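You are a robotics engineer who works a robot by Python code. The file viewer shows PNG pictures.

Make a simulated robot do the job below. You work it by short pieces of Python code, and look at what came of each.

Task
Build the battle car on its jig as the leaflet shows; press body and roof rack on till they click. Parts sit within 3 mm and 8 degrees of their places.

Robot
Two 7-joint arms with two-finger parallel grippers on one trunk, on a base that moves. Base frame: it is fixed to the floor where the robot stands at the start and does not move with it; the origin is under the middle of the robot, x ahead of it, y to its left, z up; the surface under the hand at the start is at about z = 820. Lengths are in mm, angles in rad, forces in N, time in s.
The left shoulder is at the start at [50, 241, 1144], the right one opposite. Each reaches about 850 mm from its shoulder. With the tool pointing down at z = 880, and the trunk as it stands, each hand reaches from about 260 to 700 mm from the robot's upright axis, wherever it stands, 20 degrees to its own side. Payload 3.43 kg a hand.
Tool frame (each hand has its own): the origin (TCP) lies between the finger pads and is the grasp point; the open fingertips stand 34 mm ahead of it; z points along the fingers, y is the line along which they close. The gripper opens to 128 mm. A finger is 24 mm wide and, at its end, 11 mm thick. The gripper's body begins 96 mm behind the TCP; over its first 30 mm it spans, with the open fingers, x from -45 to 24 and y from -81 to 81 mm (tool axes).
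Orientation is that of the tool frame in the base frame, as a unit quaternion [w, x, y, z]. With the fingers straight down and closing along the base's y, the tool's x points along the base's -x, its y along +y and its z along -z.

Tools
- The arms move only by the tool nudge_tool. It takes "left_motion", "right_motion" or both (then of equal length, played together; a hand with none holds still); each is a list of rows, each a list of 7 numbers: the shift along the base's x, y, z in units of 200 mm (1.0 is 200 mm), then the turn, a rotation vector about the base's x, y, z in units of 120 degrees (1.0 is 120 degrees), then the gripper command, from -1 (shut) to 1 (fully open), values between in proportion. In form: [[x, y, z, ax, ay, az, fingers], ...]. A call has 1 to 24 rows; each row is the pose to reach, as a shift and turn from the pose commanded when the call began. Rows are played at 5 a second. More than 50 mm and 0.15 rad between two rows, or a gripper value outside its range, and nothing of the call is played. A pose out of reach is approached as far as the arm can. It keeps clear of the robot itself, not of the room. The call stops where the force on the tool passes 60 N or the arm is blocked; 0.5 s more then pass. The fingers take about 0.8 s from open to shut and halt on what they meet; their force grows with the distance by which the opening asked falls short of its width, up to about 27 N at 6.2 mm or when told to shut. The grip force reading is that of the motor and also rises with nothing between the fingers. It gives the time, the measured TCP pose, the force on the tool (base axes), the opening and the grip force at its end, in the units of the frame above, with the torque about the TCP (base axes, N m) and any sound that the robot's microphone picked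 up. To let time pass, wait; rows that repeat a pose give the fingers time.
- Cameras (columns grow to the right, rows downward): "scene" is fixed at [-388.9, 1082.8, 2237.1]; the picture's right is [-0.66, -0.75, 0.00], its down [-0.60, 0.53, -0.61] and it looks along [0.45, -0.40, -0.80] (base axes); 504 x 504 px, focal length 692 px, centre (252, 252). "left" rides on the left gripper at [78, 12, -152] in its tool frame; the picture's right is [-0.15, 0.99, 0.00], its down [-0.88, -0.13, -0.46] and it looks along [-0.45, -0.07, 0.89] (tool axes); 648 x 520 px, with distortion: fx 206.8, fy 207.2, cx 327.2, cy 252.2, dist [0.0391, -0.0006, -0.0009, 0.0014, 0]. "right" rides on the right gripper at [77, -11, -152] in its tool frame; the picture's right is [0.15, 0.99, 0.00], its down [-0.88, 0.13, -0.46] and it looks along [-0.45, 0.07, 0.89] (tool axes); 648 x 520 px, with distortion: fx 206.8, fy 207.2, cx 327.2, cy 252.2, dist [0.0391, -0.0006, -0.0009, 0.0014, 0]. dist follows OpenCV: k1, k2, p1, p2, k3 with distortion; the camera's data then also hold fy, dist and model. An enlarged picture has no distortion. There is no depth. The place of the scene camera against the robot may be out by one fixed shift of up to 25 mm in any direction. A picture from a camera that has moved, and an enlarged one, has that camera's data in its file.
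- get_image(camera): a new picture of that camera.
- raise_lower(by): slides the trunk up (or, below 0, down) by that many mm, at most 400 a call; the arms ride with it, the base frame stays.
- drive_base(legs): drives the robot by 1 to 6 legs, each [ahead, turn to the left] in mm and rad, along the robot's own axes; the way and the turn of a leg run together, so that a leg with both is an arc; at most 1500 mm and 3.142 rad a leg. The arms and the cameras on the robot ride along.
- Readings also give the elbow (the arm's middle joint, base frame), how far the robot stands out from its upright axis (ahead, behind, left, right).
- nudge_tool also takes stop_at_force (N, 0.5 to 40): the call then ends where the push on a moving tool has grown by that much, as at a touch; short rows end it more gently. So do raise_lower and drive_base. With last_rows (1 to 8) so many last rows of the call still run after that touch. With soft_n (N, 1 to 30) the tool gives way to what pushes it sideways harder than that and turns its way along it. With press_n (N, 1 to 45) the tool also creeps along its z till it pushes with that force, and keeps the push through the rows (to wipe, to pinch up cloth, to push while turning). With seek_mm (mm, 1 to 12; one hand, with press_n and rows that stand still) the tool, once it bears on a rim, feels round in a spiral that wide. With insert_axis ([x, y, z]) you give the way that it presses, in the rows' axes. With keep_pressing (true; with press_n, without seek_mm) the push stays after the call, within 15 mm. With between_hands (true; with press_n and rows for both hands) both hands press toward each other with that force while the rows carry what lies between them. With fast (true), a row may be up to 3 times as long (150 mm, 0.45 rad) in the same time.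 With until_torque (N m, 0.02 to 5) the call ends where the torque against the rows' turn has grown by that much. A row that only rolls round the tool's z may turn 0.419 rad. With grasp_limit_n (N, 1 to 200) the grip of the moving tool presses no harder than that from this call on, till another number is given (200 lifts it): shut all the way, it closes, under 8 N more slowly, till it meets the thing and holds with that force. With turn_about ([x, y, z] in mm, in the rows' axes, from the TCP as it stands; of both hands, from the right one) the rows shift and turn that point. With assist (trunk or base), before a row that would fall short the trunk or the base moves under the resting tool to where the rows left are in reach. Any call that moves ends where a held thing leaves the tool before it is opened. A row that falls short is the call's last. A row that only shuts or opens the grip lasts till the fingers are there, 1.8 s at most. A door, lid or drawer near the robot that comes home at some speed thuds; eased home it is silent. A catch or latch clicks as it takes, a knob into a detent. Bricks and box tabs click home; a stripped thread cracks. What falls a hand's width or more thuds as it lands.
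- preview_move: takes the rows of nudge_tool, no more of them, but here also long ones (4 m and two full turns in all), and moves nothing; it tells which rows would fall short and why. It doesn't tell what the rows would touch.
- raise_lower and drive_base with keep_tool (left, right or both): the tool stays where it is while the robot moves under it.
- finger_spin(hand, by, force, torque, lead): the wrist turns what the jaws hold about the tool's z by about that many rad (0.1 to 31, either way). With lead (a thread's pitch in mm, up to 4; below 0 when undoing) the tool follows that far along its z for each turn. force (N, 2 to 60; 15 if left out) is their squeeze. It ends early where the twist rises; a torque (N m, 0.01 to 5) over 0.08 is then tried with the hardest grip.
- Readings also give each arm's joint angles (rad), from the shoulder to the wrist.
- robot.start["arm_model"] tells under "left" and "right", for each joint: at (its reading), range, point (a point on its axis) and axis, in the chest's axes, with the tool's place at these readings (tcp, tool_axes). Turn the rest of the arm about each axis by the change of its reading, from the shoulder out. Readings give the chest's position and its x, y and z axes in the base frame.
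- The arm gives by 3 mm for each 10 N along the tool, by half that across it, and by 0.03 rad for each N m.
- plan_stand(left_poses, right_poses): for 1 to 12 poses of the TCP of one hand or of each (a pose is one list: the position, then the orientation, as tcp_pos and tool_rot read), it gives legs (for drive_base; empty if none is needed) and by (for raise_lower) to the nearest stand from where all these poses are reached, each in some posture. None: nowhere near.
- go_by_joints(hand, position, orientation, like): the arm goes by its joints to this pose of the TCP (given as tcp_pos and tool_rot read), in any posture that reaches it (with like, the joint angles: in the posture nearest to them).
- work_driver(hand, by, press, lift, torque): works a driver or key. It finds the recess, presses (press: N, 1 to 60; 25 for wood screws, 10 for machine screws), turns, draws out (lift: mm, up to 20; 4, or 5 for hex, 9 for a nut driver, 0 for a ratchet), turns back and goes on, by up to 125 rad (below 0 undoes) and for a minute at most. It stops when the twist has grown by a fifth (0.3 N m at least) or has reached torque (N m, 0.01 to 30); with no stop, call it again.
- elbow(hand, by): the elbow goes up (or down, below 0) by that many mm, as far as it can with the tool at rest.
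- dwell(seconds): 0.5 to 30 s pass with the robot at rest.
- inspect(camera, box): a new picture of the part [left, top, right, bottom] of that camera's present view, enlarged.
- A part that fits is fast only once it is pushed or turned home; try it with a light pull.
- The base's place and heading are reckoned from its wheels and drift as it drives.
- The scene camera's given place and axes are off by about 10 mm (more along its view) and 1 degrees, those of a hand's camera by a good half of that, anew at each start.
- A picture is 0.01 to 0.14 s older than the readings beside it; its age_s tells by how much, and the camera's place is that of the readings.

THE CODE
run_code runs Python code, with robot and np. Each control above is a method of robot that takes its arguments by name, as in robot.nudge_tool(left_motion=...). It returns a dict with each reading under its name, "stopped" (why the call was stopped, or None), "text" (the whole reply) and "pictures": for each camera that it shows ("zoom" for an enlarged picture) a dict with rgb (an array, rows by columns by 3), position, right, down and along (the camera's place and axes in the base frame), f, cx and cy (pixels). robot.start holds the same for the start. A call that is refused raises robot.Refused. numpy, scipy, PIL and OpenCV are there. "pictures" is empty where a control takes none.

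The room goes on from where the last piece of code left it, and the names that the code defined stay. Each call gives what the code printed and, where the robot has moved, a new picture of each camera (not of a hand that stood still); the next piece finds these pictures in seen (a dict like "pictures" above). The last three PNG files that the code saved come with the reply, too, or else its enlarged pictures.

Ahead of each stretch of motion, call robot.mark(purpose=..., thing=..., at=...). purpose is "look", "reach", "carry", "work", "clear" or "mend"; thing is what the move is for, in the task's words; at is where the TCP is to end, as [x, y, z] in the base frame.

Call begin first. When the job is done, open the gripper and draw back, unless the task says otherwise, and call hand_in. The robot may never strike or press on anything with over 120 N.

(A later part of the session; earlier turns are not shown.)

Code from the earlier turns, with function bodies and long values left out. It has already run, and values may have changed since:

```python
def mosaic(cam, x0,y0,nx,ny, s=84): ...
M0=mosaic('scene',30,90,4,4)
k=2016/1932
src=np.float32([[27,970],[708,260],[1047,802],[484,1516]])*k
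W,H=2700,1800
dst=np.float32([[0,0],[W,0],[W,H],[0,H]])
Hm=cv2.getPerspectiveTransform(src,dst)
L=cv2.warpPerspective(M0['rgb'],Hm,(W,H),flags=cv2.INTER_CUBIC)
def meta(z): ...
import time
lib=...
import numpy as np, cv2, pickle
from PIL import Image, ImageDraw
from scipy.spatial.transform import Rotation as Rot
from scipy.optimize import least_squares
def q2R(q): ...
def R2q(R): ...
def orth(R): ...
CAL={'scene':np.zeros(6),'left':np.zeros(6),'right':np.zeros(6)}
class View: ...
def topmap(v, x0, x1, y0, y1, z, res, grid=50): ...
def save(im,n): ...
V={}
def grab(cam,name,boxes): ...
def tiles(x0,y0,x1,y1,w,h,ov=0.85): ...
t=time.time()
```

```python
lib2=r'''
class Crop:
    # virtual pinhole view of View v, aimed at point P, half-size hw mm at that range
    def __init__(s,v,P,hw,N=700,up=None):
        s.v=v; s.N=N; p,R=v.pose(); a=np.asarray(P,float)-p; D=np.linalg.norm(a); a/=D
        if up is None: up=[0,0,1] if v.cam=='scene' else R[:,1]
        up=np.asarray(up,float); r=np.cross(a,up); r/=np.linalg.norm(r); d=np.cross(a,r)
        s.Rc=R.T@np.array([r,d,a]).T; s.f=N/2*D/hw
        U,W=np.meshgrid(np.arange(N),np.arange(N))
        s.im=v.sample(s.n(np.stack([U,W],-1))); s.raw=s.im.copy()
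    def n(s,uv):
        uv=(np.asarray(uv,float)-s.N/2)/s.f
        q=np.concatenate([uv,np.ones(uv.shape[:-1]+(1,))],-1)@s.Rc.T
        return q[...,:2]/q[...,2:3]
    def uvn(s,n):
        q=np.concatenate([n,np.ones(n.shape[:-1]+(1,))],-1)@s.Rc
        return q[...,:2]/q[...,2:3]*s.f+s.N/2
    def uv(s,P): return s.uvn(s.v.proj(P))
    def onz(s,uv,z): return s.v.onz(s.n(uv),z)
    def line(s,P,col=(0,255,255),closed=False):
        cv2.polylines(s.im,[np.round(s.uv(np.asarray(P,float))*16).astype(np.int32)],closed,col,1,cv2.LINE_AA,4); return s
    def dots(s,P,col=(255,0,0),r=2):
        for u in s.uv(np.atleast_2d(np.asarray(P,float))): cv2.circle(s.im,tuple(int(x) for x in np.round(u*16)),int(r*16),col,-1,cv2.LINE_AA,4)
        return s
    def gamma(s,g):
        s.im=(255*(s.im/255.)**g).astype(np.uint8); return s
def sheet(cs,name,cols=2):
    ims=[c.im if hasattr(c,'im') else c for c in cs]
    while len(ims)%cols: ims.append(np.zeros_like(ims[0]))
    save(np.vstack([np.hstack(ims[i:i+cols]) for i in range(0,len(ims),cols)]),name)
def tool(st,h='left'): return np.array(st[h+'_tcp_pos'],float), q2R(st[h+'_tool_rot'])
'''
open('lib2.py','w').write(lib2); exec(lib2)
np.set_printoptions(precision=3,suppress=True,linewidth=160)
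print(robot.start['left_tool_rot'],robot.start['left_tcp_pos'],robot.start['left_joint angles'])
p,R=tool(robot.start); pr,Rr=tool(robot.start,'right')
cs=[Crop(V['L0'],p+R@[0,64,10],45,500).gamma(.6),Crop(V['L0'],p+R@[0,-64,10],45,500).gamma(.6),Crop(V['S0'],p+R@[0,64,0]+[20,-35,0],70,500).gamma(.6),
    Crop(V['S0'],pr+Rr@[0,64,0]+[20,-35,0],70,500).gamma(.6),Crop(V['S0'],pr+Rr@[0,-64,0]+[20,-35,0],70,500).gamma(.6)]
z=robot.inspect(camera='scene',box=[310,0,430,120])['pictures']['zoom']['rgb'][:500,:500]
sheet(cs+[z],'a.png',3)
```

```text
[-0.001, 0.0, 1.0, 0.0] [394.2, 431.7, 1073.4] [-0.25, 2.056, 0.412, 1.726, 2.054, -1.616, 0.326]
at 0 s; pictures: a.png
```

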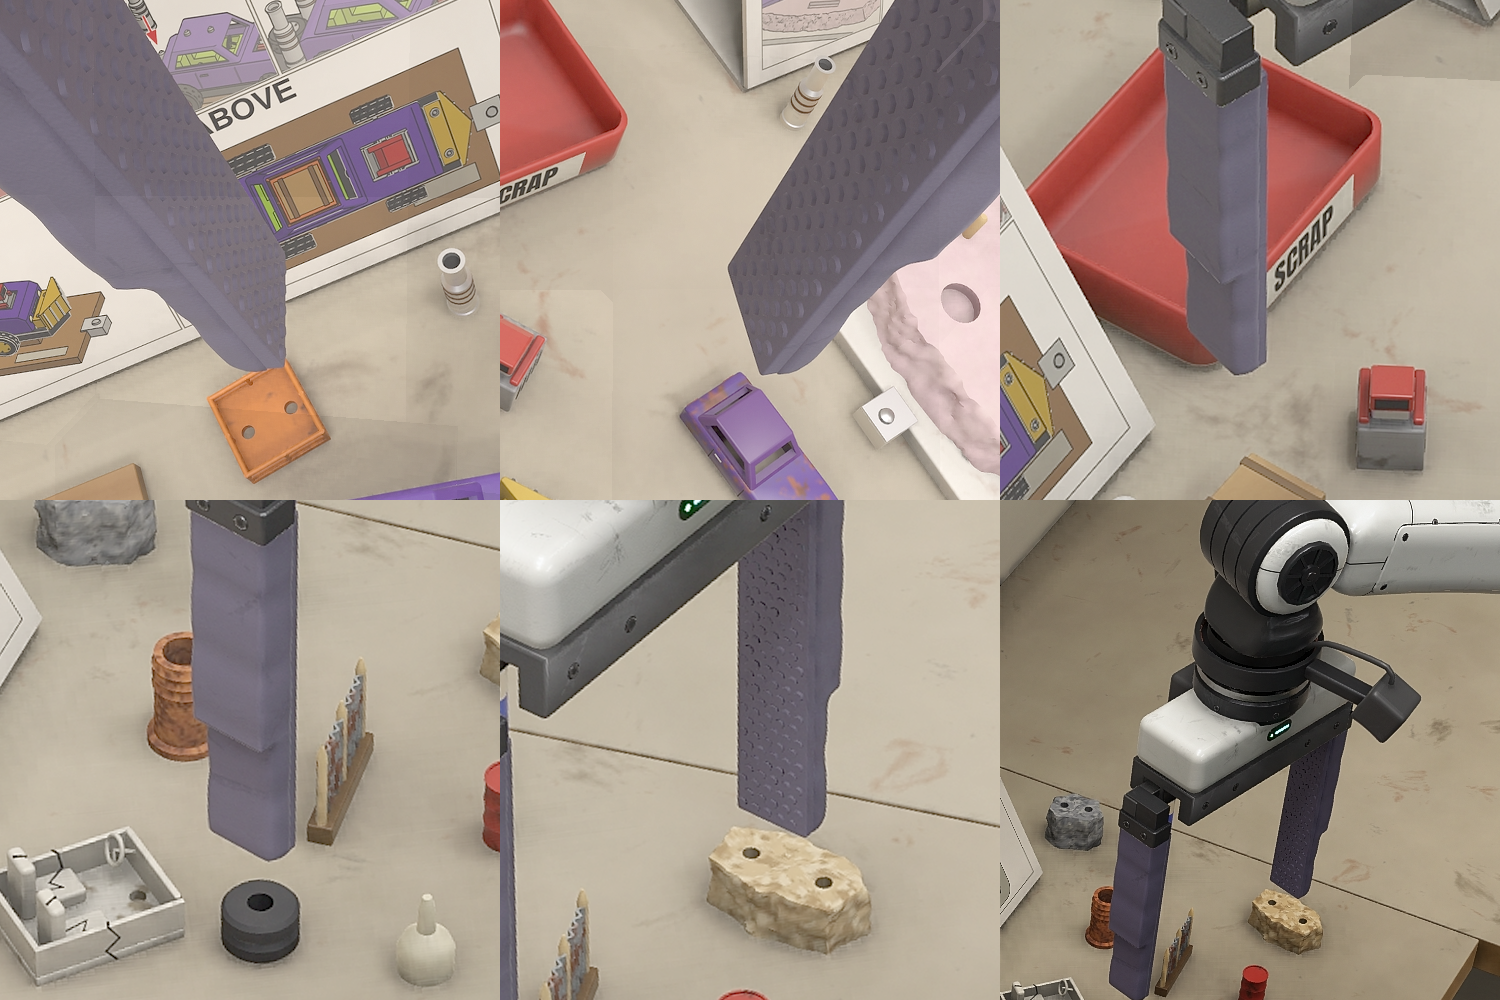

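```python
def na(c,r): return V['S0'].proj([900-1.2*r,1200-1.2*c,820],np.zeros(6))
def nb(c,r): return V['L0'].proj([800-.7*r,1100-.7*c,820],np.zeros(6))
pairs=[((533,420),(714,611)),((362,477),(407,713)),((466,435),(573,652)),((645,312),(881,437)),((779,146),(1140,144)),((668,294),(953,395)),((333,406),(363,585))]
A=np.array([na(*a) for a,b in pairs]); B=np.array([nb(*b) for a,b in pairs])
fx=[('S0',cs[2].n([266,365]),p+R@[12,64,34]),('S0',cs[4].n([238,307]),pr+Rr@[-12,-64,34]),('S0',cs[4].n([306,337]),pr+Rr@[12,-64,34]),
    ('L0',cs[1].n([228,268]),p+R@[-12,-64,34]),('L0',cs[1].n([262,374]),p+R@[12,-64,34]),('L0',cs[0].n([286,265]),p+R@[-12,64,34]),('L0',cs[0].n([285,365]),p+R@[12,64,34])]
P0=V['L0'].onz(B,830)
def res(x):
    c={'S0':x[:6],'L0':x[6:12]}; P=x[12:].reshape(-1,3)
    r=[(V['S0'].proj(P,c['S0'])-A).ravel()*1600/1.0,(V['L0'].proj(P,c['L0'])-B).ravel()*450/1.0]
    for v,n,X in fx: r.append((V[v].proj(X,c[v])-n)*(1500 if v=='S0' else 200)/1.0)
    r+=[x[:3]/20,x[3:6]/0.017,x[6:9]/5,x[9:12]/0.009,[(P[0,2]-P[1,2]),(P[5,2]-P[6,2])]]
    return np.concatenate(r)
s=least_squares(res,np.concatenate([np.zeros(12),P0.ravel()]),x_scale='jac')
print(s.x[:12],s.x[12:].reshape(-1,3),s.fun)
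CAL['scene']=s.x[:6].copy(); CAL['left']=s.x[6:12].copy()
save(np.vstack([topmap(V[n],250,700,-200,900,820,0.8,100) for n in('S0','L0','R0')]),'a.png')
```

```text
[ 0.31  13.243  8.406 -0.008 -0.008  0.001  4.62   0.519  8.433 -0.007 -0.007 -0.008] [[375.566 592.714 831.177]
 [307.285 793.699 831.776]
 [347.454 676.105 847.263]
 [477.603 479.01  866.642]
 [694.504 307.79  829.981]
 [523.593 434.286 827.991]
 [392.538 826.992 828.173]] [-0.45  -1.143 -0.485  0.295  0.481  0.255  0.013  0.009 -0.     0.393  0.394 -0.35  -0.076  0.133  0.108 -0.716 -0.409 -0.172  0.215  0.33   0.005  0.011
 -0.157  0.329  0.427 -0.015 -0.104 -0.002  0.418  0.478 -0.318 -0.343  0.035  0.283  0.472  0.276  0.259 -0.883 -0.201  2.308 -0.325 -1.188  0.016  0.662
  0.42  -0.462 -0.473  0.042  0.924  0.104  1.687 -0.787 -0.761 -0.908 -0.6   -0.182]
at 0 s; pictures: a.png
```

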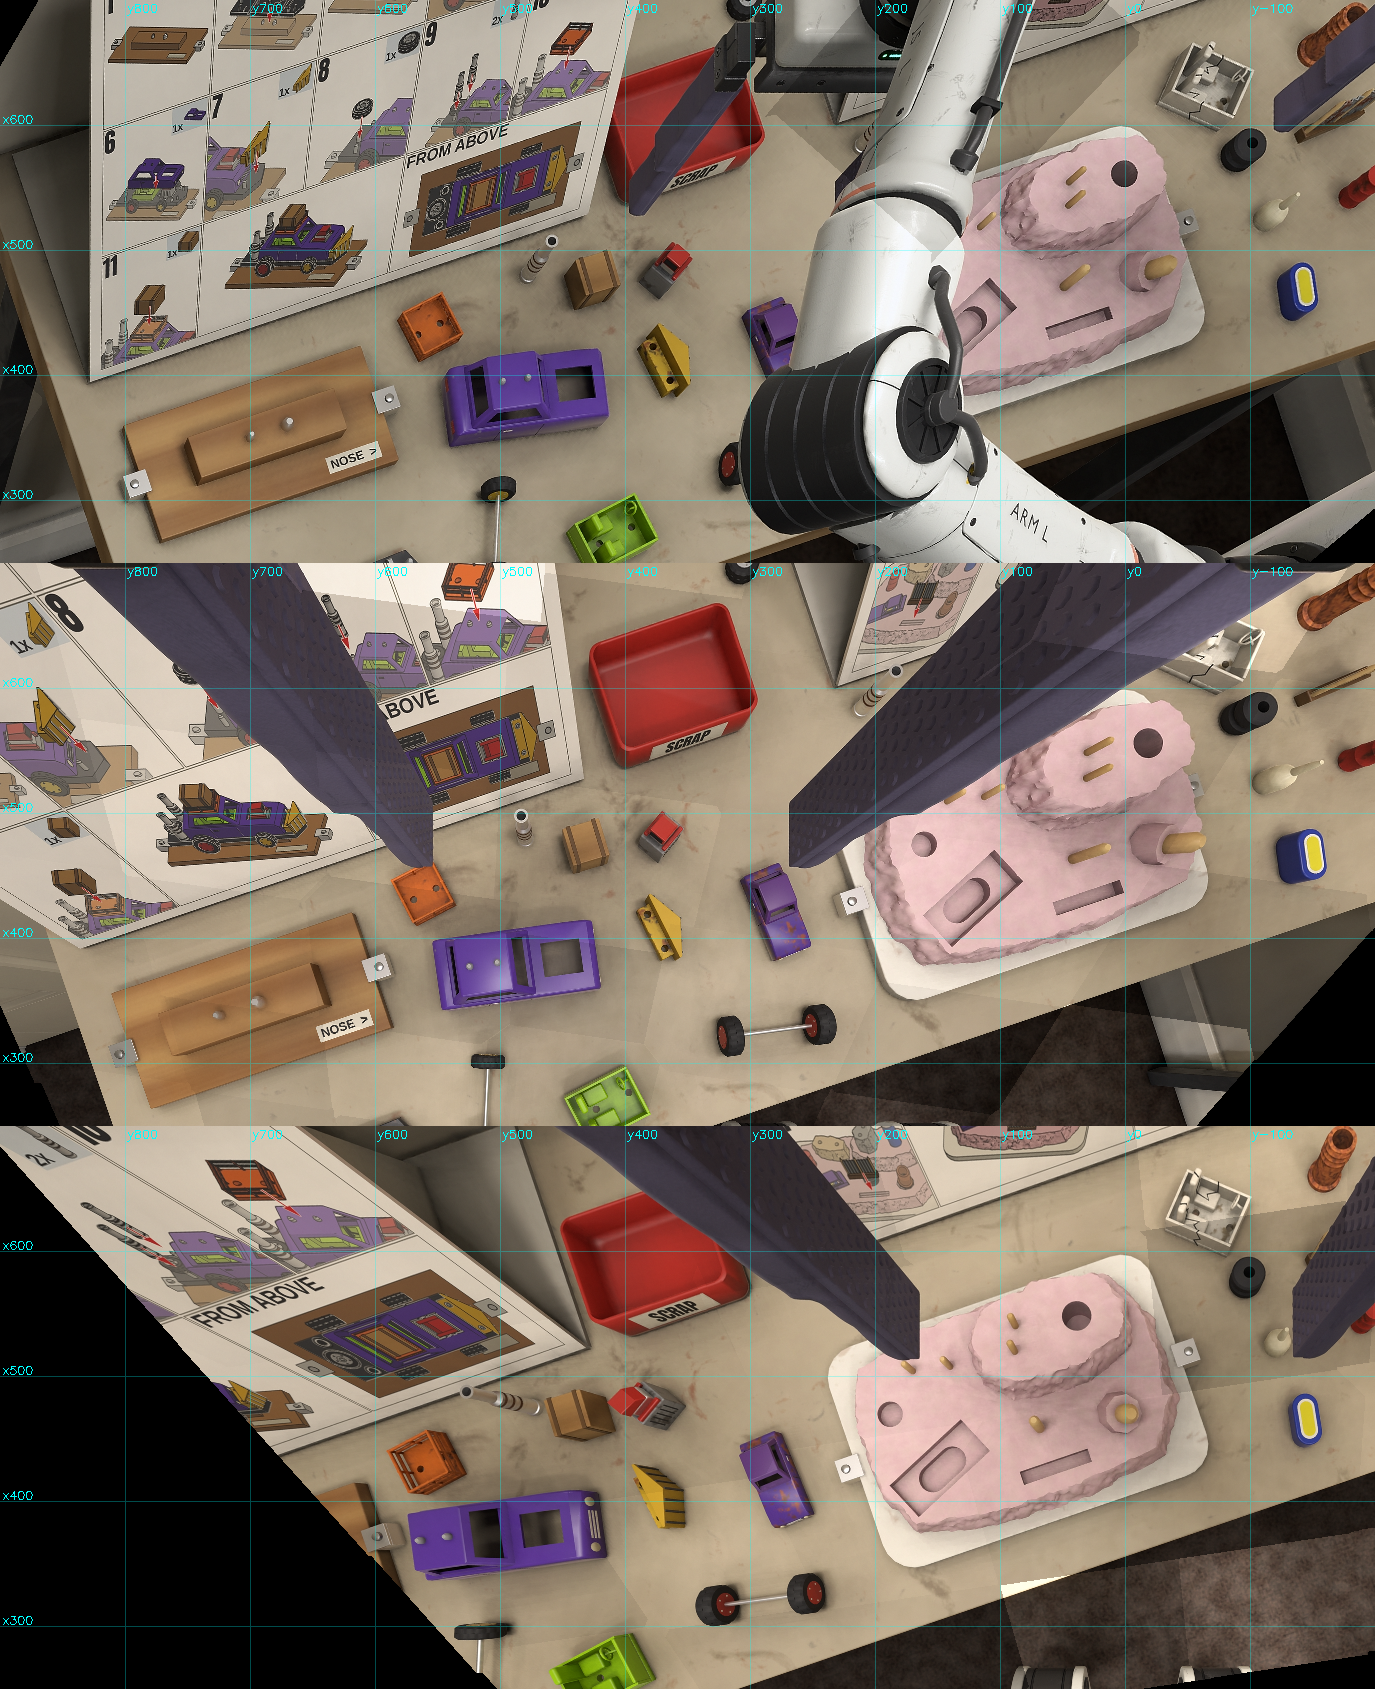

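```python
lib3=r'''
PL={}   # planes: O,e1,e2,n, extents, params (offset, tilt1, tilt2)
def addplane(name,O,e1,e2,ext,prior,patch,lowc=False,hole=None):
    e1=np.array(e1,float);e2=np.array(e2,float)
    PL[name]=dict(O=np.array(O,float),e1=e1,e2=e2,n=np.cross(e1,e2),ext=ext,x=np.zeros(3),prior=np.array(prior,float),patch=patch,lowc=lowc,hole=hole)
def plpt(pl,a,b,x=None):
    x=pl['x'] if x is None else x
    a=np.asarray(a,float)[...,None];b=np.asarray(b,float)[...,None]
    return pl['O']+a*pl['e1']+b*pl['e2']+(x[0]+x[1]*a+x[2]*b)*pl['n']
def rect(v,pl,res):
    a0,a1,b0,b1=pl['ext']; A,B=np.meshgrid(np.arange(a0,a1,res),np.arange(b0,b1,res))
    P=plpt(pl,A,B); p,R=v.pose(); Q=(P-p)@R; ok=Q[...,2]>5; n=Q[...,:2]/np.maximum(Q[...,2:3],5)
    out=np.zeros(A.shape,np.float32); best=np.zeros(A.shape,np.float32); col=np.zeros(A.shape+(3,),np.uint8); n=n.astype(np.float32)
    for t in v.tiles:
        h,w=t['rgb'].shape[:2]
        u=n[...,0]*t['f']+t['cx']-.5; w_=n[...,1]*t['f']+t['cy']-.5
        m=np.minimum(np.minimum(u,w-1-u),np.minimum(w_,h-1-w_)); sc=np.where((m>2)&ok,round(np.log(t['f'])*3)*1000+m,0); sel=sc>best
        if not sel.any(): continue
        r_,c_=np.where(sel.any(1))[0],np.where(sel.any(0))[0]; sl=(slice(max(0,r_[0]-25),r_[-1]+26),slice(max(0,c_[0]-25),c_[-1]+26))
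        dist=np.median(Q[...,2][sel]); sg=max(0.01,0.45*res/(dist/t['f']))
        im=cv2.remap(cv2.GaussianBlur(t['rgb'].astype(np.float32),(0,0),sg),np.clip(u[sl],-1e4,1e4),np.clip(w_[sl],-1e4,1e4),cv2.INTER_LINEAR,borderMode=cv2.BORDER_REFLECT)
        g=np.log(im[...,1]*.5+im[...,2]*.5+12); g=cv2.GaussianBlur(g,(0,0),1.3)-cv2.GaussianBlur(g,(0,0),6)
        s_=sel[sl]; out[sl][s_]=g[s_]; col[sl][s_]=im[s_]; best[sel]=sc[sel]
    good=best>0
    if pl['lowc']:
        c=col.astype(np.float32)+1
        good&=(np.abs(out)<.12)&(c[...,1]>70)&(c[...,0]/c[...,1]>1.0)&(c[...,0]/c[...,1]<1.3)&(c[...,2]/c[...,1]>.72)&(c[...,2]/c[...,1]<.92)
    if pl['hole'] is not None:
        for h in pl['hole']: good&=~((A>h[0])&(A<h[1])&(B>h[2])&(B<h[3]))
    return out,good
MATCH={}
def match(na_,nb_,pn,search=8,res=0.4,thr=.75,maxn=60,verbose=True):
    pl=PL[pn]; va,vb=V[na_],V[nb_]; Ia,ga=rect(va,pl,res); Ib,gb=rect(vb,pl,res)
    h=int(pl['patch']/res/2); S=int(search/res); k=np.ones((2*h+5,2*h+5),np.uint8)
    ma=cv2.erode(ga.astype(np.uint8),k,borderValue=0); mb=cv2.erode(gb.astype(np.uint8),k,borderValue=0)
    Ip=cv2.copyMakeBorder(Ib,S,S,S,S,cv2.BORDER_CONSTANT,value=0)
    pts=cv2.goodFeaturesToTrack(Ia,500,0.02,h*1.3,mask=ma&mb,blockSize=h|1); o=[]
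    for c,r in ([] if pts is None else pts[:,0].astype(int)):
        T=Ia[r-h:r+h+1,c-h:c+h+1]; W=Ip[r-h:r+h+1+2*S,c-h:c+h+1+2*S]
        C=cv2.matchTemplate(W,T,cv2.TM_CCOEFF_NORMED); j,i=np.unravel_index(C.argmax(),C.shape)
        if C[j,i]<thr or min(i,j)<1 or max(i,j)>2*S-1: continue
        g=np.array([C[j,i+1]-C[j,i-1],C[j+1,i]-C[j-1,i]])/2; xy=(C[j+1,i+1]+C[j-1,i-1]-C[j+1,i-1]-C[j-1,i+1])/4
        H=np.array([[C[j,i+1]+C[j,i-1]-2*C[j,i],xy],[xy,C[j+1,i]+C[j-1,i]-2*C[j,i]]]); ev=np.linalg.eigvalsh(-H)
        if ev[0]<0.15*ev[1] or ev[0]<=0: continue
        d=np.array([i-S,j-S])-np.linalg.solve(H,g); o.append([c,r,c+d[0],r+d[1],C[j,i]])
    if len(o)<1:
        MATCH.pop((na_,nb_,pn),None)
        if verbose: print(na_,nb_,pn,'none')
        return
    o=np.array(o); o=o[np.argsort(-o[:,4])[:maxn]]; a0,_,b0,_=pl['ext']
    MATCH[(na_,nb_,pn)]=(va.proj(plpt(pl,a0+o[:,0]*res,b0+o[:,1]*res)),vb.proj(plpt(pl,a0+o[:,2]*res,b0+o[:,3]*res)))
    if verbose: print(na_,nb_,pn,len(o),'median shift',np.median((o[:,2:4]-o[:,:2])*res,0),'ncc %.2f'%np.median(o[:,4]))
def hit(p,R,n,pl,x):
    d=np.c_[n,np.ones(len(n))]@R.T; N=pl['n']-x[1]*pl['e1']-x[2]*pl['e2']
    return p+d*((x[0]-(p-pl['O'])@N)/(d@N))[:,None]
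def mres(P,p,R,n):
    Q=(P-p)@R; d=np.c_[n,np.ones(len(n))]; d/=np.linalg.norm(d,axis=1)[:,None]
    e1=np.cross(d,[0,1,0]); e1/=np.linalg.norm(e1,axis=1)[:,None]; e2=np.cross(d,e1)
    return np.c_[(Q*e1).sum(1),(Q*e2).sum(1)]
def tri(obs,verbose=False):
    A=np.zeros((3,3));b=np.zeros(3);L=[]
    for c,uv in obs:
        p,d=c.v.ray(c.n(uv)); d/=np.linalg.norm(d); M=np.eye(3)-np.outer(d,d); A+=M;b+=M@p;L.append((M,p))
    X=np.linalg.solve(A,b)
    if verbose: print(X,'miss',np.array([np.linalg.norm(M@(X-p)) for M,p in L]))
    return X
'''
open('lib3.py','w').write(lib3); exec(lib3)
Pm=s.x[12:].reshape(-1,3)
eu=Pm[0]-Pm[1]; eu[2]=0; eu/=np.linalg.norm(eu); ew=np.cross([0,0,1],eu); JC=(Pm[0]+Pm[1])/2
print(eu,ew,JC)
# leaflet lean from its top left corner
n_tl=(np.array([27,970])*2016/1932-[1332,972])/4154.2
def f(x): return V['S0'].proj(Pm[6]+x[0]*(np.sin(x[1])*ew+np.cos(x[1])*np.array([0,0,1.])))-n_tl
q=least_squares(f,[300,.4],x_scale=[100,1]).x; print('leaflet height, lean',q)
eL=np.sin(q[1])*ew+np.cos(q[1])*np.array([0,0,1.])
addplane('leaf',(Pm[5]+Pm[6])/2,eu,eL,(-205,205,0,q[0]),(10,.05,.05),14)
addplane('table',[JC[0],JC[1],821],eu,ew,(-130,900,-205,300),(5,1e-5,1e-5),24,True,hole=[(-130,310,80,300)])
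addplane('jig',[JC[0],JC[1],827],eu,ew,(-104,104,-47,47),(5,1e-5,1e-5),9,hole=[(-75,80,-22,27),(85,110,-15,15),(-110,-85,-15,15)])
t=time.time()
for a,b in(('S0','L0'),('S0','R0'),('L0','R0')):
    for pn in PL: match(a,b,pn,search=14)
print(time.time()-t)
```

```text
[ 0.322 -0.947  0.   ] [ 0.947  0.322 -0.   ] [341.426 693.207 831.477]
leaflet height, lean [297.296   0.531]
S0 L0 leaf 60 median shift [-1.039 -0.355] ncc 0.99
S0 L0 table 32 median shift [-0.418  0.433] ncc 0.86
S0 L0 jig 8 median shift [-2.12  -0.262] ncc 0.98
S0 R0 leaf 60 median shift [ 0.202 -6.051] ncc 0.97
S0 R0 table 24 median shift [ 6.493 -4.989] ncc 0.89
S0 R0 jig 2 median shift [ 4.731 -7.419] ncc 0.85
L0 R0 leaf 47 median shift [ 1.289 -5.588] ncc 0.98
L0 R0 table 23 median shift [ 7.026 -6.23 ] ncc 0.89
L0 R0 jig 1 median shift [ 7.111 -7.494] ncc 0.80
16.922024488449097
at 0 s; pictures: none, as the robot has not moved
```

```python
lib4=r'''
FIX=[]   # (view, n, world point, sigma, owner view for pose noise or None)
GRP={}   # group -> planar drift against the present stand
CURG=[0]
def ba(verbose=True,sp=0.4,sr=0.0012):
    names=sorted({k[i] for k in MATCH for i in(0,1)}|{f[0] for f in FIX}); hv=[n for n in names if V[n].cam!='scene']
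    pls=sorted({k[2] for k in MATCH}); gs=sorted({getattr(V[n],'g',0) for n in names}-{CURG[0]})
    cams=['scene','left','right']
    x0=np.concatenate([CAL[c] for c in cams]+[PL[p]['x'] for p in pls]+[GRP.get(g,np.zeros(3)) for g in gs]+[getattr(V[n],'e',np.zeros(6)) for n in hv])
    pri=np.concatenate([[20]*3,[.017]*3,[5]*3,[.009]*3,[5]*3,[.009]*3]+[PL[p]['prior'] for p in pls]+[[8,8,.02] for g in gs]+[[sp]*3+[sr]*3 for n in hv])
    o1=18;o2=o1+3*len(pls);o3=o2+3*len(gs)
    def gx(x,n):
        g=getattr(V[n],'g',0)
        return x[o2+3*gs.index(g):o2+3*gs.index(g)+3] if g in gs else np.zeros(3)
    def gapply(g,P): return Rot.from_rotvec([0,0,g[2]]).apply(P)+[g[0],g[1],0]
    def dd(x,n):
        if n not in hv: return np.zeros(6)
        d=x[o3+6*hv.index(n):o3+6*hv.index(n)+6].copy(); g=gx(x,n)
        d[:3]+=gapply(g,V[n].p0)-V[n].p0; d[5]+=g[2]; return d
    def res(x,det=False):
        po={n:V[n].pose(x[6*cams.index(V[n].cam):6*cams.index(V[n].cam)+6],dd(x,n)) for n in names}; r=[];D={}
        for k,(a,b) in MATCH.items():
            i=o1+3*pls.index(k[2]); P=hit(*po[k[0]],a,PL[k[2]],x[i:i+3]); e=mres(P,*po[k[1]],b); D[k]=e
            e=e/(0.3 if PL[k[2]]['lowc'] else 0.15); m=(e**2).sum(1)+1e-12; r.append((e*np.sqrt(np.log1p(m)/m)[:,None]).ravel())
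        E=[]
        for n,nn,X,sg in FIX:
            if n in hv:
                e=mres(X[None],*V[n].pose(x[6*cams.index(V[n].cam):6*cams.index(V[n].cam)+6],np.zeros(6)),nn[None])[0]
            else: e=mres(gapply(gx(x,n),X)[None],*po[n],nn[None])[0]
            E.append(e); r.append(e/sg)
        if det: return D,np.array(E)
        return np.concatenate(r+[x/pri])
    s=least_squares(res,x0,x_scale=pri,max_nfev=60); x=s.x
    sd=np.sqrt(np.diag(np.linalg.inv(s.jac.T@s.jac)))
    for i,c in enumerate(cams): CAL[c]=x[6*i:6*i+6].copy()
    for i,p in enumerate(pls): PL[p]['x']=x[o1+3*i:o1+3*i+3].copy()
    for i,g in enumerate(gs): GRP[g]=x[o2+3*i:o2+3*i+3].copy()
    for i,n in enumerate(hv): V[n].e=x[o3+6*i:o3+6*i+6].copy(); V[n].d=dd(x,n)
    D,E=res(x,True); k_=np.array([1,1,1,1e3,1e3,1e3])
    for i,c in enumerate(cams[:2]): print(c,CAL[c]*k_,'sd',sd[6*i:6*i+6]*k_)
    print({p:round(float(PL[p]['O'][2]+PL[p]['x'][0]),2) for p in pls},GRP)
    for n in hv[-3:]: print(n,V[n].e*k_)
    if verbose:
        for k,e in D.items(): print(k,len(e),'median %.2f'%np.median(np.linalg.norm(e,axis=1)))
        print(E.T)
'''
open('lib4.py','w').write(lib4); exec(lib4)
FIX[:]=[(v,n,X,1.0) for v,n,X in fx]
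ba(False)
for a,b in(('S0','L0'),('S0','R0'),('L0','R0')):
    for pn in PL: match(a,b,pn,search=4)
ba()
```

```text
scene [-10.184  14.803  12.64   -7.198  -1.306  -2.18 ] sd [2.336 0.949 3.772 0.371 1.255 1.505]
left [ 5.102  1.839  7.998 -1.207 -9.929 -9.351] sd [0.557 0.488 1.083 1.305 1.493 1.993]
{'jig': 829.44, 'leaf': 829.19, 'table': 821.3} {}
L0 [-0.02  -0.12   0.028 -0.591  0.094  0.094]
R0 [-0.006  0.028 -0.02   0.136 -0.058 -0.071]
S0 L0 leaf 60 median shift [ 0.    -0.003] ncc 1.00
S0 L0 table 38 median shift [-0.019  0.058] ncc 0.87
S0 L0 jig 9 median shift [-0.025  0.003] ncc 1.00
S0 R0 leaf 60 median shift [ 0.009 -0.012] ncc 0.99
S0 R0 table 24 median shift [0.011 0.047] ncc 0.90
S0 R0 jig 2 median shift [0.509 0.166] ncc 0.85
L0 R0 leaf 47 median shift [0.024 0.009] ncc 0.99
L0 R0 table 29 median shift [ 0.005 -0.016] ncc 0.91
L0 R0 jig 1 median shift [ 0.192 -0.232] ncc 0.87
scene [-10.19   14.878  12.655  -7.156  -1.298  -2.187] sd [2.297 0.914 3.769 0.335 1.227 1.501]
left [  5.122   1.852   7.995  -1.167 -10.004  -9.397] sd [0.556 0.484 1.082 1.278 1.482 1.989]
{'jig': 829.43, 'leaf': 829.18, 'table': 821.27} {}
L0 [-0.017 -0.119  0.03  -0.591  0.089  0.096]
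R0 [-0.006  0.028 -0.02   0.137 -0.06  -0.071]
('S0', 'L0', 'leaf') 60 median 0.04
('S0', 'L0', 'table') 38 median 0.11
('S0', 'L0', 'jig') 9 median 0.03
('S0', 'R0', 'leaf') 60 median 0.04
('S0', 'R0', 'table') 24 median 0.09
('S0', 'R0', 'jig') 2 median 0.42
('L0', 'R0', 'leaf') 47 median 0.05
('L0', 'R0', 'table') 29 median 0.10
('L0', 'R0', 'jig') 1 median 0.21
[[-0.608  0.274 -0.166 -0.802 -0.635  0.15   0.297]
 [ 0.418  0.329 -0.475 -0.071  1.071 -2.159  1.177]]
at 0 s; pictures: none, as the robot has not moved
```

```python
grab('left','L0',tiles(380,0,648,84,104,84,0.6))
cf=[Crop(V['L0'],p+R@[0,64,30],20,700).gamma(.55),Crop(V['L0'],p+R@[0,-64,30],20,700).gamma(.55),Crop(V['R0'],pr+Rr@[0,64,30],20,700).gamma(.55),Crop(V['R0'],pr+Rr@[0,-64,30],20,700).gamma(.55)]
for c,(pp,RR),sg in zip(cf,[(p,R),(p,R),(pr,Rr),(pr,Rr)],[1,-1,1,-1]):
    c.line([pp+RR@np.array(q) for q in([-12,64*sg,10],[-12,64*sg,34],[12,64*sg,34],[12,64*sg,10])])
sheet(cf,'a.png')
cj=[Crop(V['S0'],[342,693,840],60,800,up=ew),Crop(V['L0'],[342,693,840],60,800,up=ew),Crop(V['S0'],[192,650,828],105,800,up=ew).gamma(.7),Crop(V['L0'],[192,650,828],105,800,up=ew).gamma(.7)]
sheet(cj,'b.png')
```

```text
at 0 s; pictures: a.png, b.png
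```

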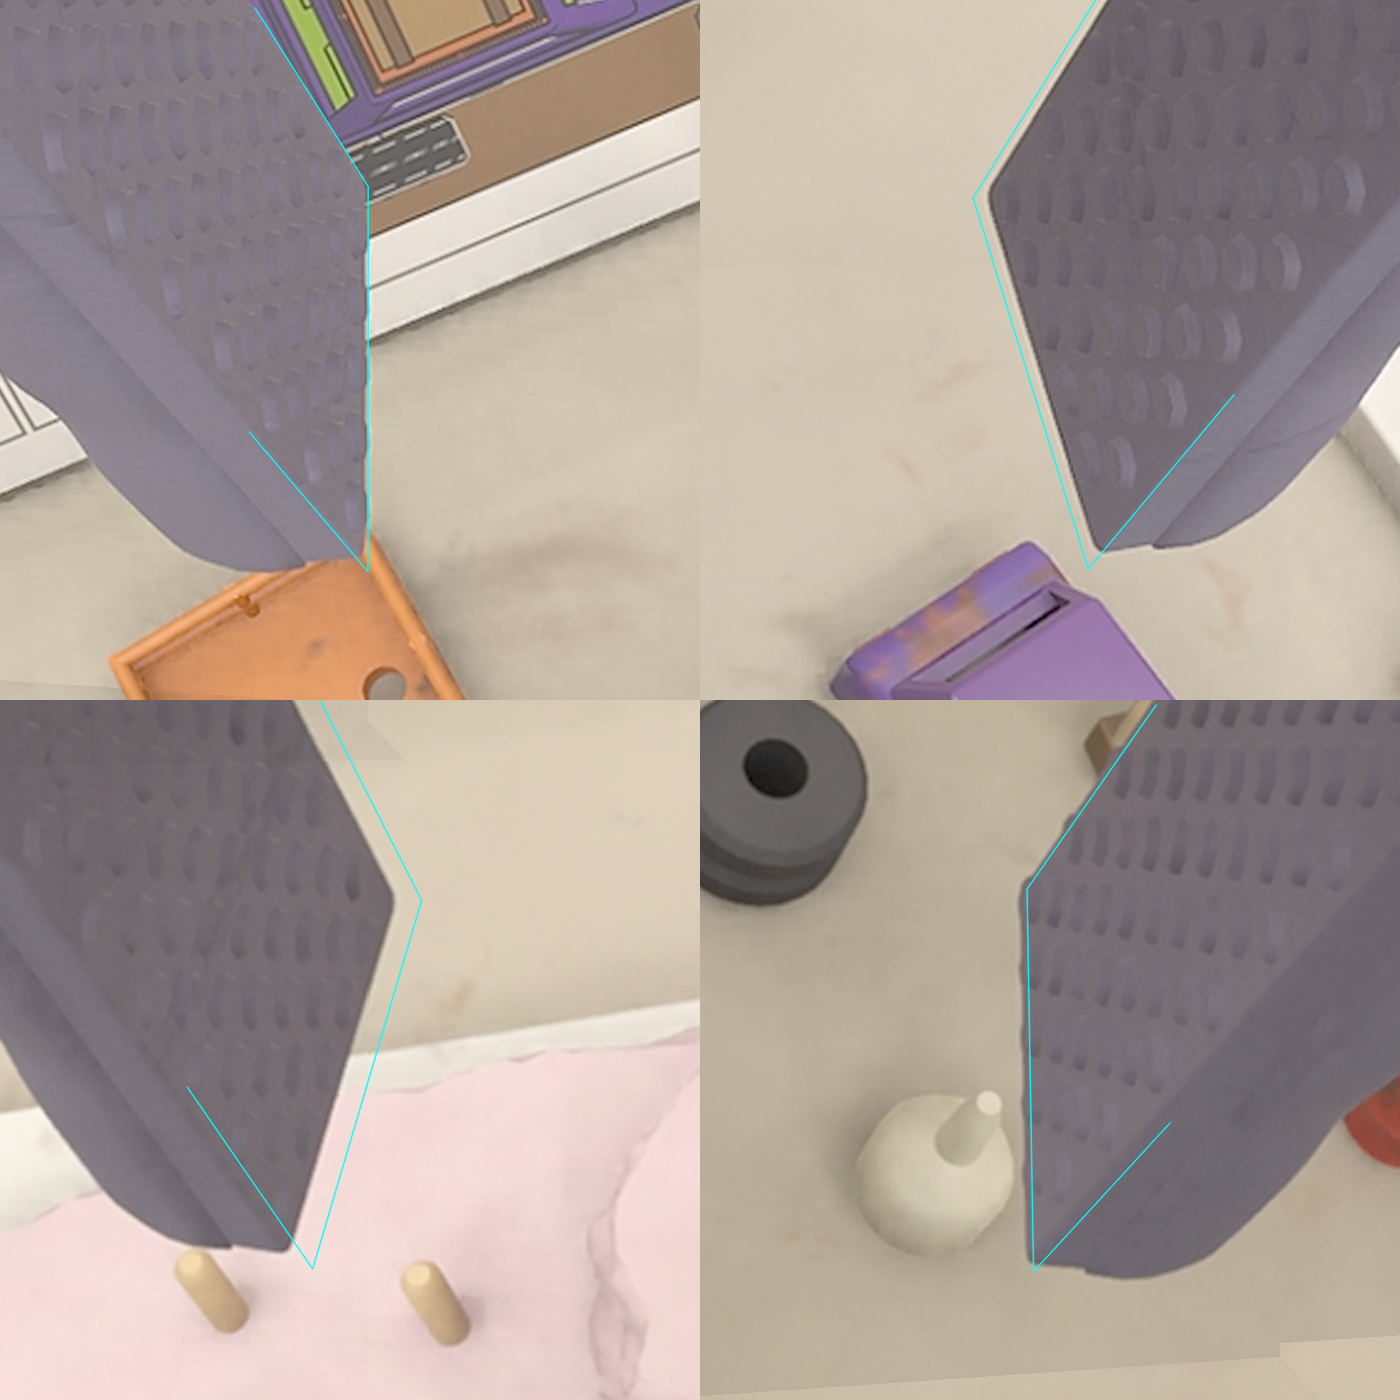

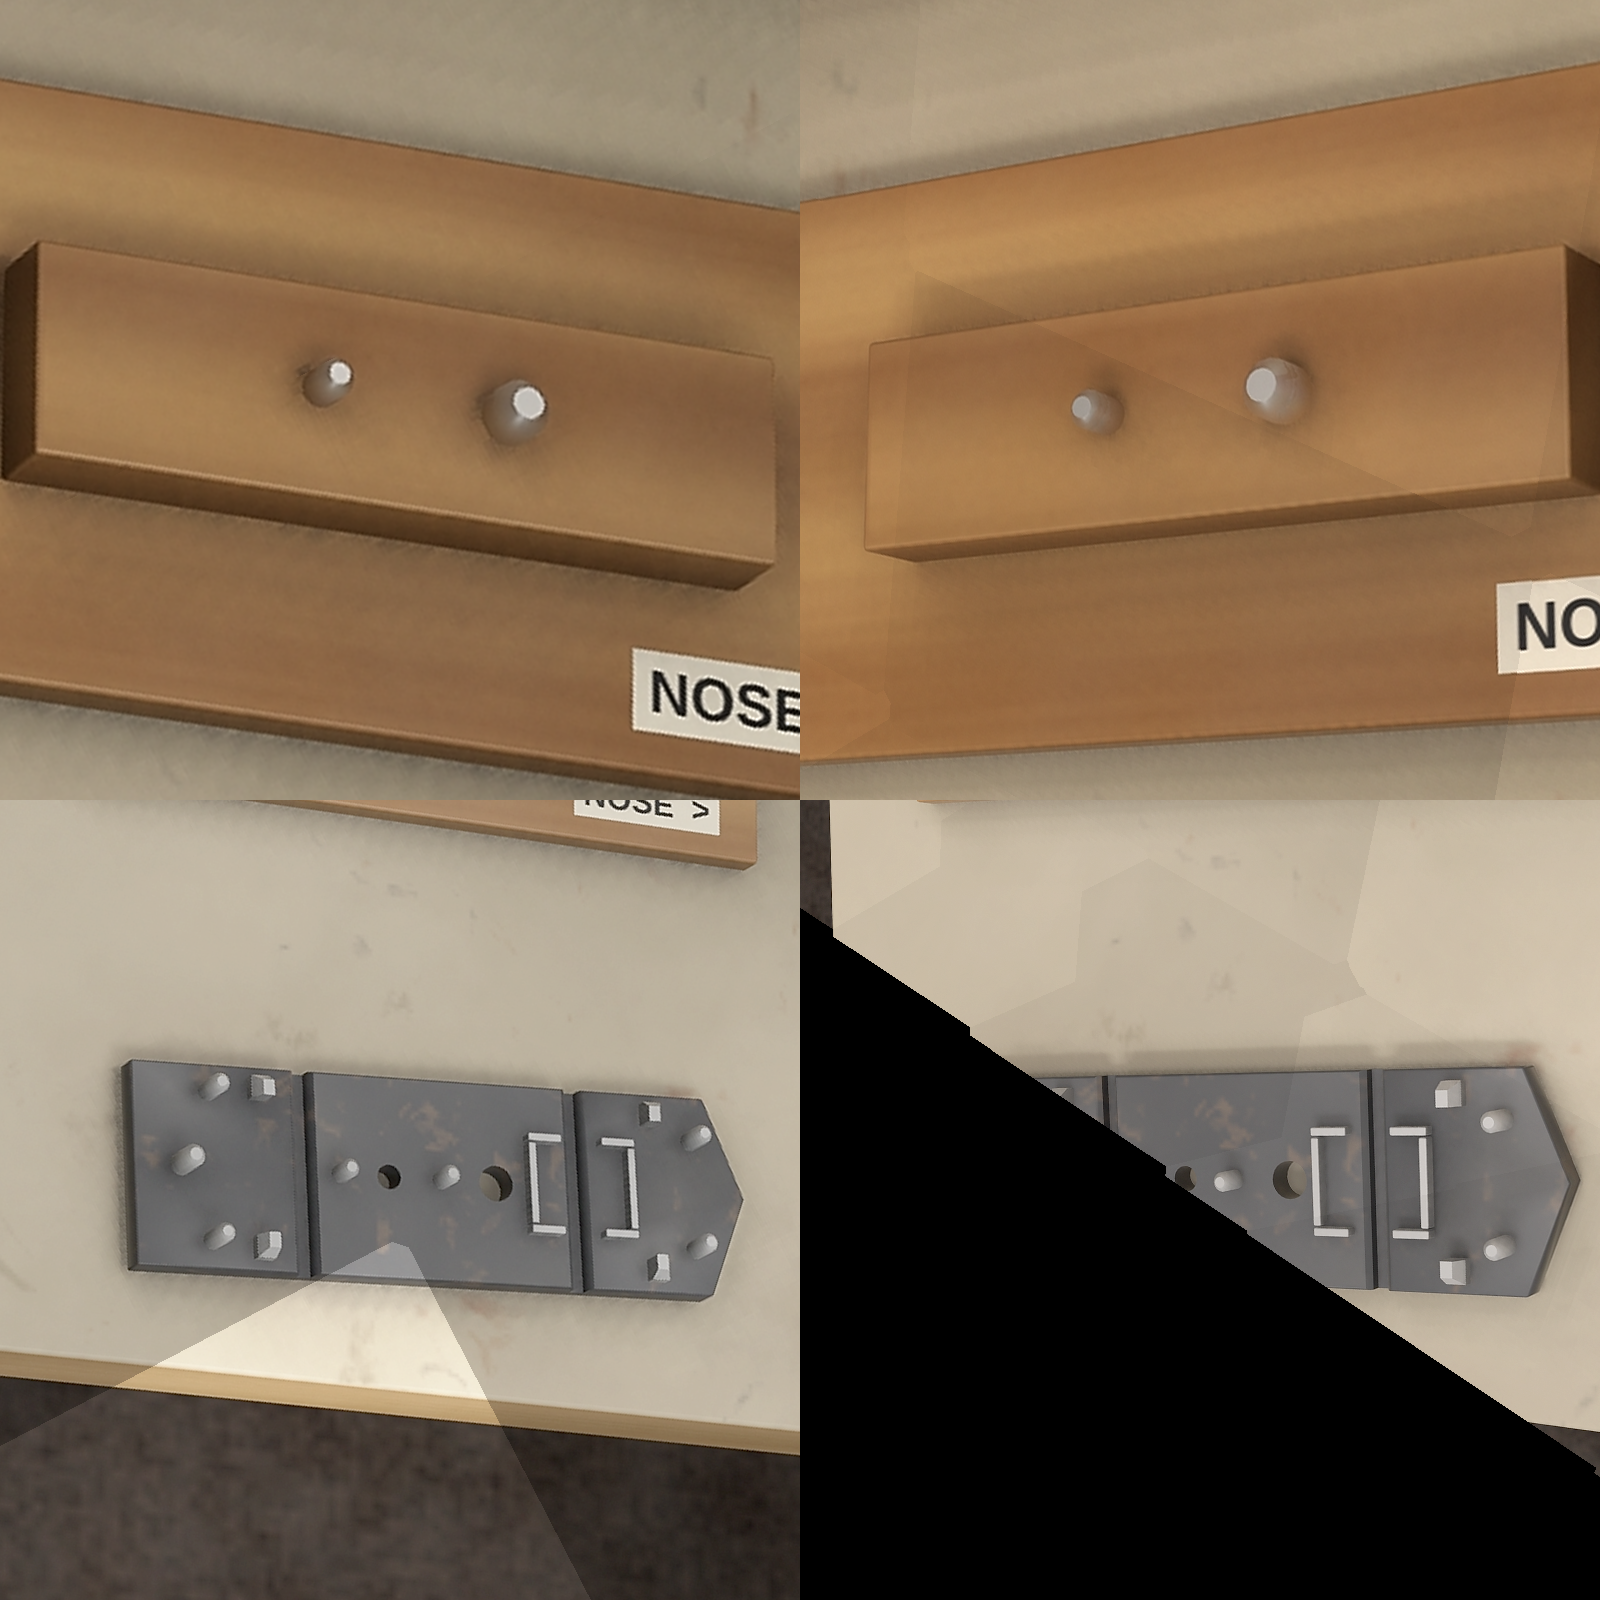

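```python
FIX[:]=[(v,n,X,1.0) for v,n,X in fx[:3]]
FIX+=[('L0',cf[0].n([362,560]),p+R@[11.8,64.5,34],.8),('L0',cf[1].n([288,190]),p+R@[-11.8,-64.5,34],.8),('L0',cf[1].n([397,550]),p+R@[11.8,-64.5,34],.8),
 ('R0',cf[2].n([396,197]),pr+Rr@[-11.8,64.5,34],.8),('R0',cf[2].n([290,552]),pr+Rr@[11.8,64.5,34],.8),('R0',cf[3].n([326,183]),pr+Rr@[-11.8,-64.5,34],.8),('R0',cf[3].n([332,562]),pr+Rr@[11.8,-64.5,34],.8)]
ba(False)
a,b=cj[0],cj[1]
OB={}
OB['jig']=[[(a,[339.5,373]),(b,[281.5,407.5])],[(a,[528.5,402.5]),(b,[461,384.5])],[(a,[39,241]),(b,[70,344])],[(a,[773,358]),(b,[765,244])],[(a,[775,563]),(b,[770,478])],[(a,[37,450]),(b,[65,549])]]
J=np.array([tri(o,True) for o in OB['jig']])
e=(J[3]+J[4]-J[2]-J[5]); print(np.degrees(np.arctan2(e[1],e[0])),np.linalg.norm(e)/2,J[2:].mean(0), np.linalg.norm(J[1]-J[0]),np.degrees(np.arctan2(*(J[1]-J[0])[[1,0]])))
a,b=cj[2],cj[3]
OB['ch']=[[(a,[453,371]),(b,[420,381])],[(a,[495.5,383.5]),(b,[490,380])],[(a,[704.5,332]),(b,[687,322.5])],[(a,[710.5,440]),(b,[691,451.5])],[(a,[743,398]),(b,[775,381])],[(a,[389.5,376.5]),(b,[384.5,378])]]
C=np.array([tri(o,True) for o in OB['ch']])
parts={'ya':([265,510,833],50),'ra':([322,278,836],55),'int':([262,412,832],42),'body':([377,487,845],75)}
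cp={k:[Crop(V[n],P,h,600,up=ew).gamma(.75) for n in('S0','L0','R0')] for k,(P,h) in parts.items()}
sheet(cp['ya']+cp['ra'],'a.png',3); sheet(cp['int']+cp['body'],'b.png',3)
```

```text
scene [-9.111 15.295 11.384 -7.179 -1.727 -2.777] sd [2.038 0.822 2.714 0.335 1.042 1.252]
left [  4.855   1.344   7.998  -1.056  -9.691 -10.14 ] sd [0.514 0.467 0.841 1.273 1.391 1.793]
{'jig': 828.79, 'leaf': 829.16, 'table': 820.61} {}
L0 [ 0.058 -0.126  0.004 -0.536 -0.052  0.022]
R0 [ 0.067  0.098  0.055  0.259 -0.231  0.039]
[335.398 706.28  849.739] miss [0.037 0.037]
[345.319 677.032 849.829] miss [0.02 0.02]
[336.609 754.602 842.127] miss [0.071 0.071]
[375.461 640.085 842.023] miss [0.023 0.023]
[343.836 629.49  842.152] miss [0.123 0.123]
[305.212 743.865 842.265] miss [0.058 0.058]
-71.29967426270049 120.82449104813273 [340.279 692.01  842.142] 30.88448160097919 -71.262875158461
[201.329 641.424 836.44 ] miss [0.117 0.117]
[206.783 626.494 828.384] miss [0.069 0.069]
[241.949 578.524 838.804] miss [0.045 0.045]
[214.156 567.467 838.687] miss [0.265 0.265]
[234.606 557.726 826.936] miss [0.18 0.18]
[195.492 655.272 828.966] miss [0.086 0.086]
at 0 s; pictures: a.png, b.png
```

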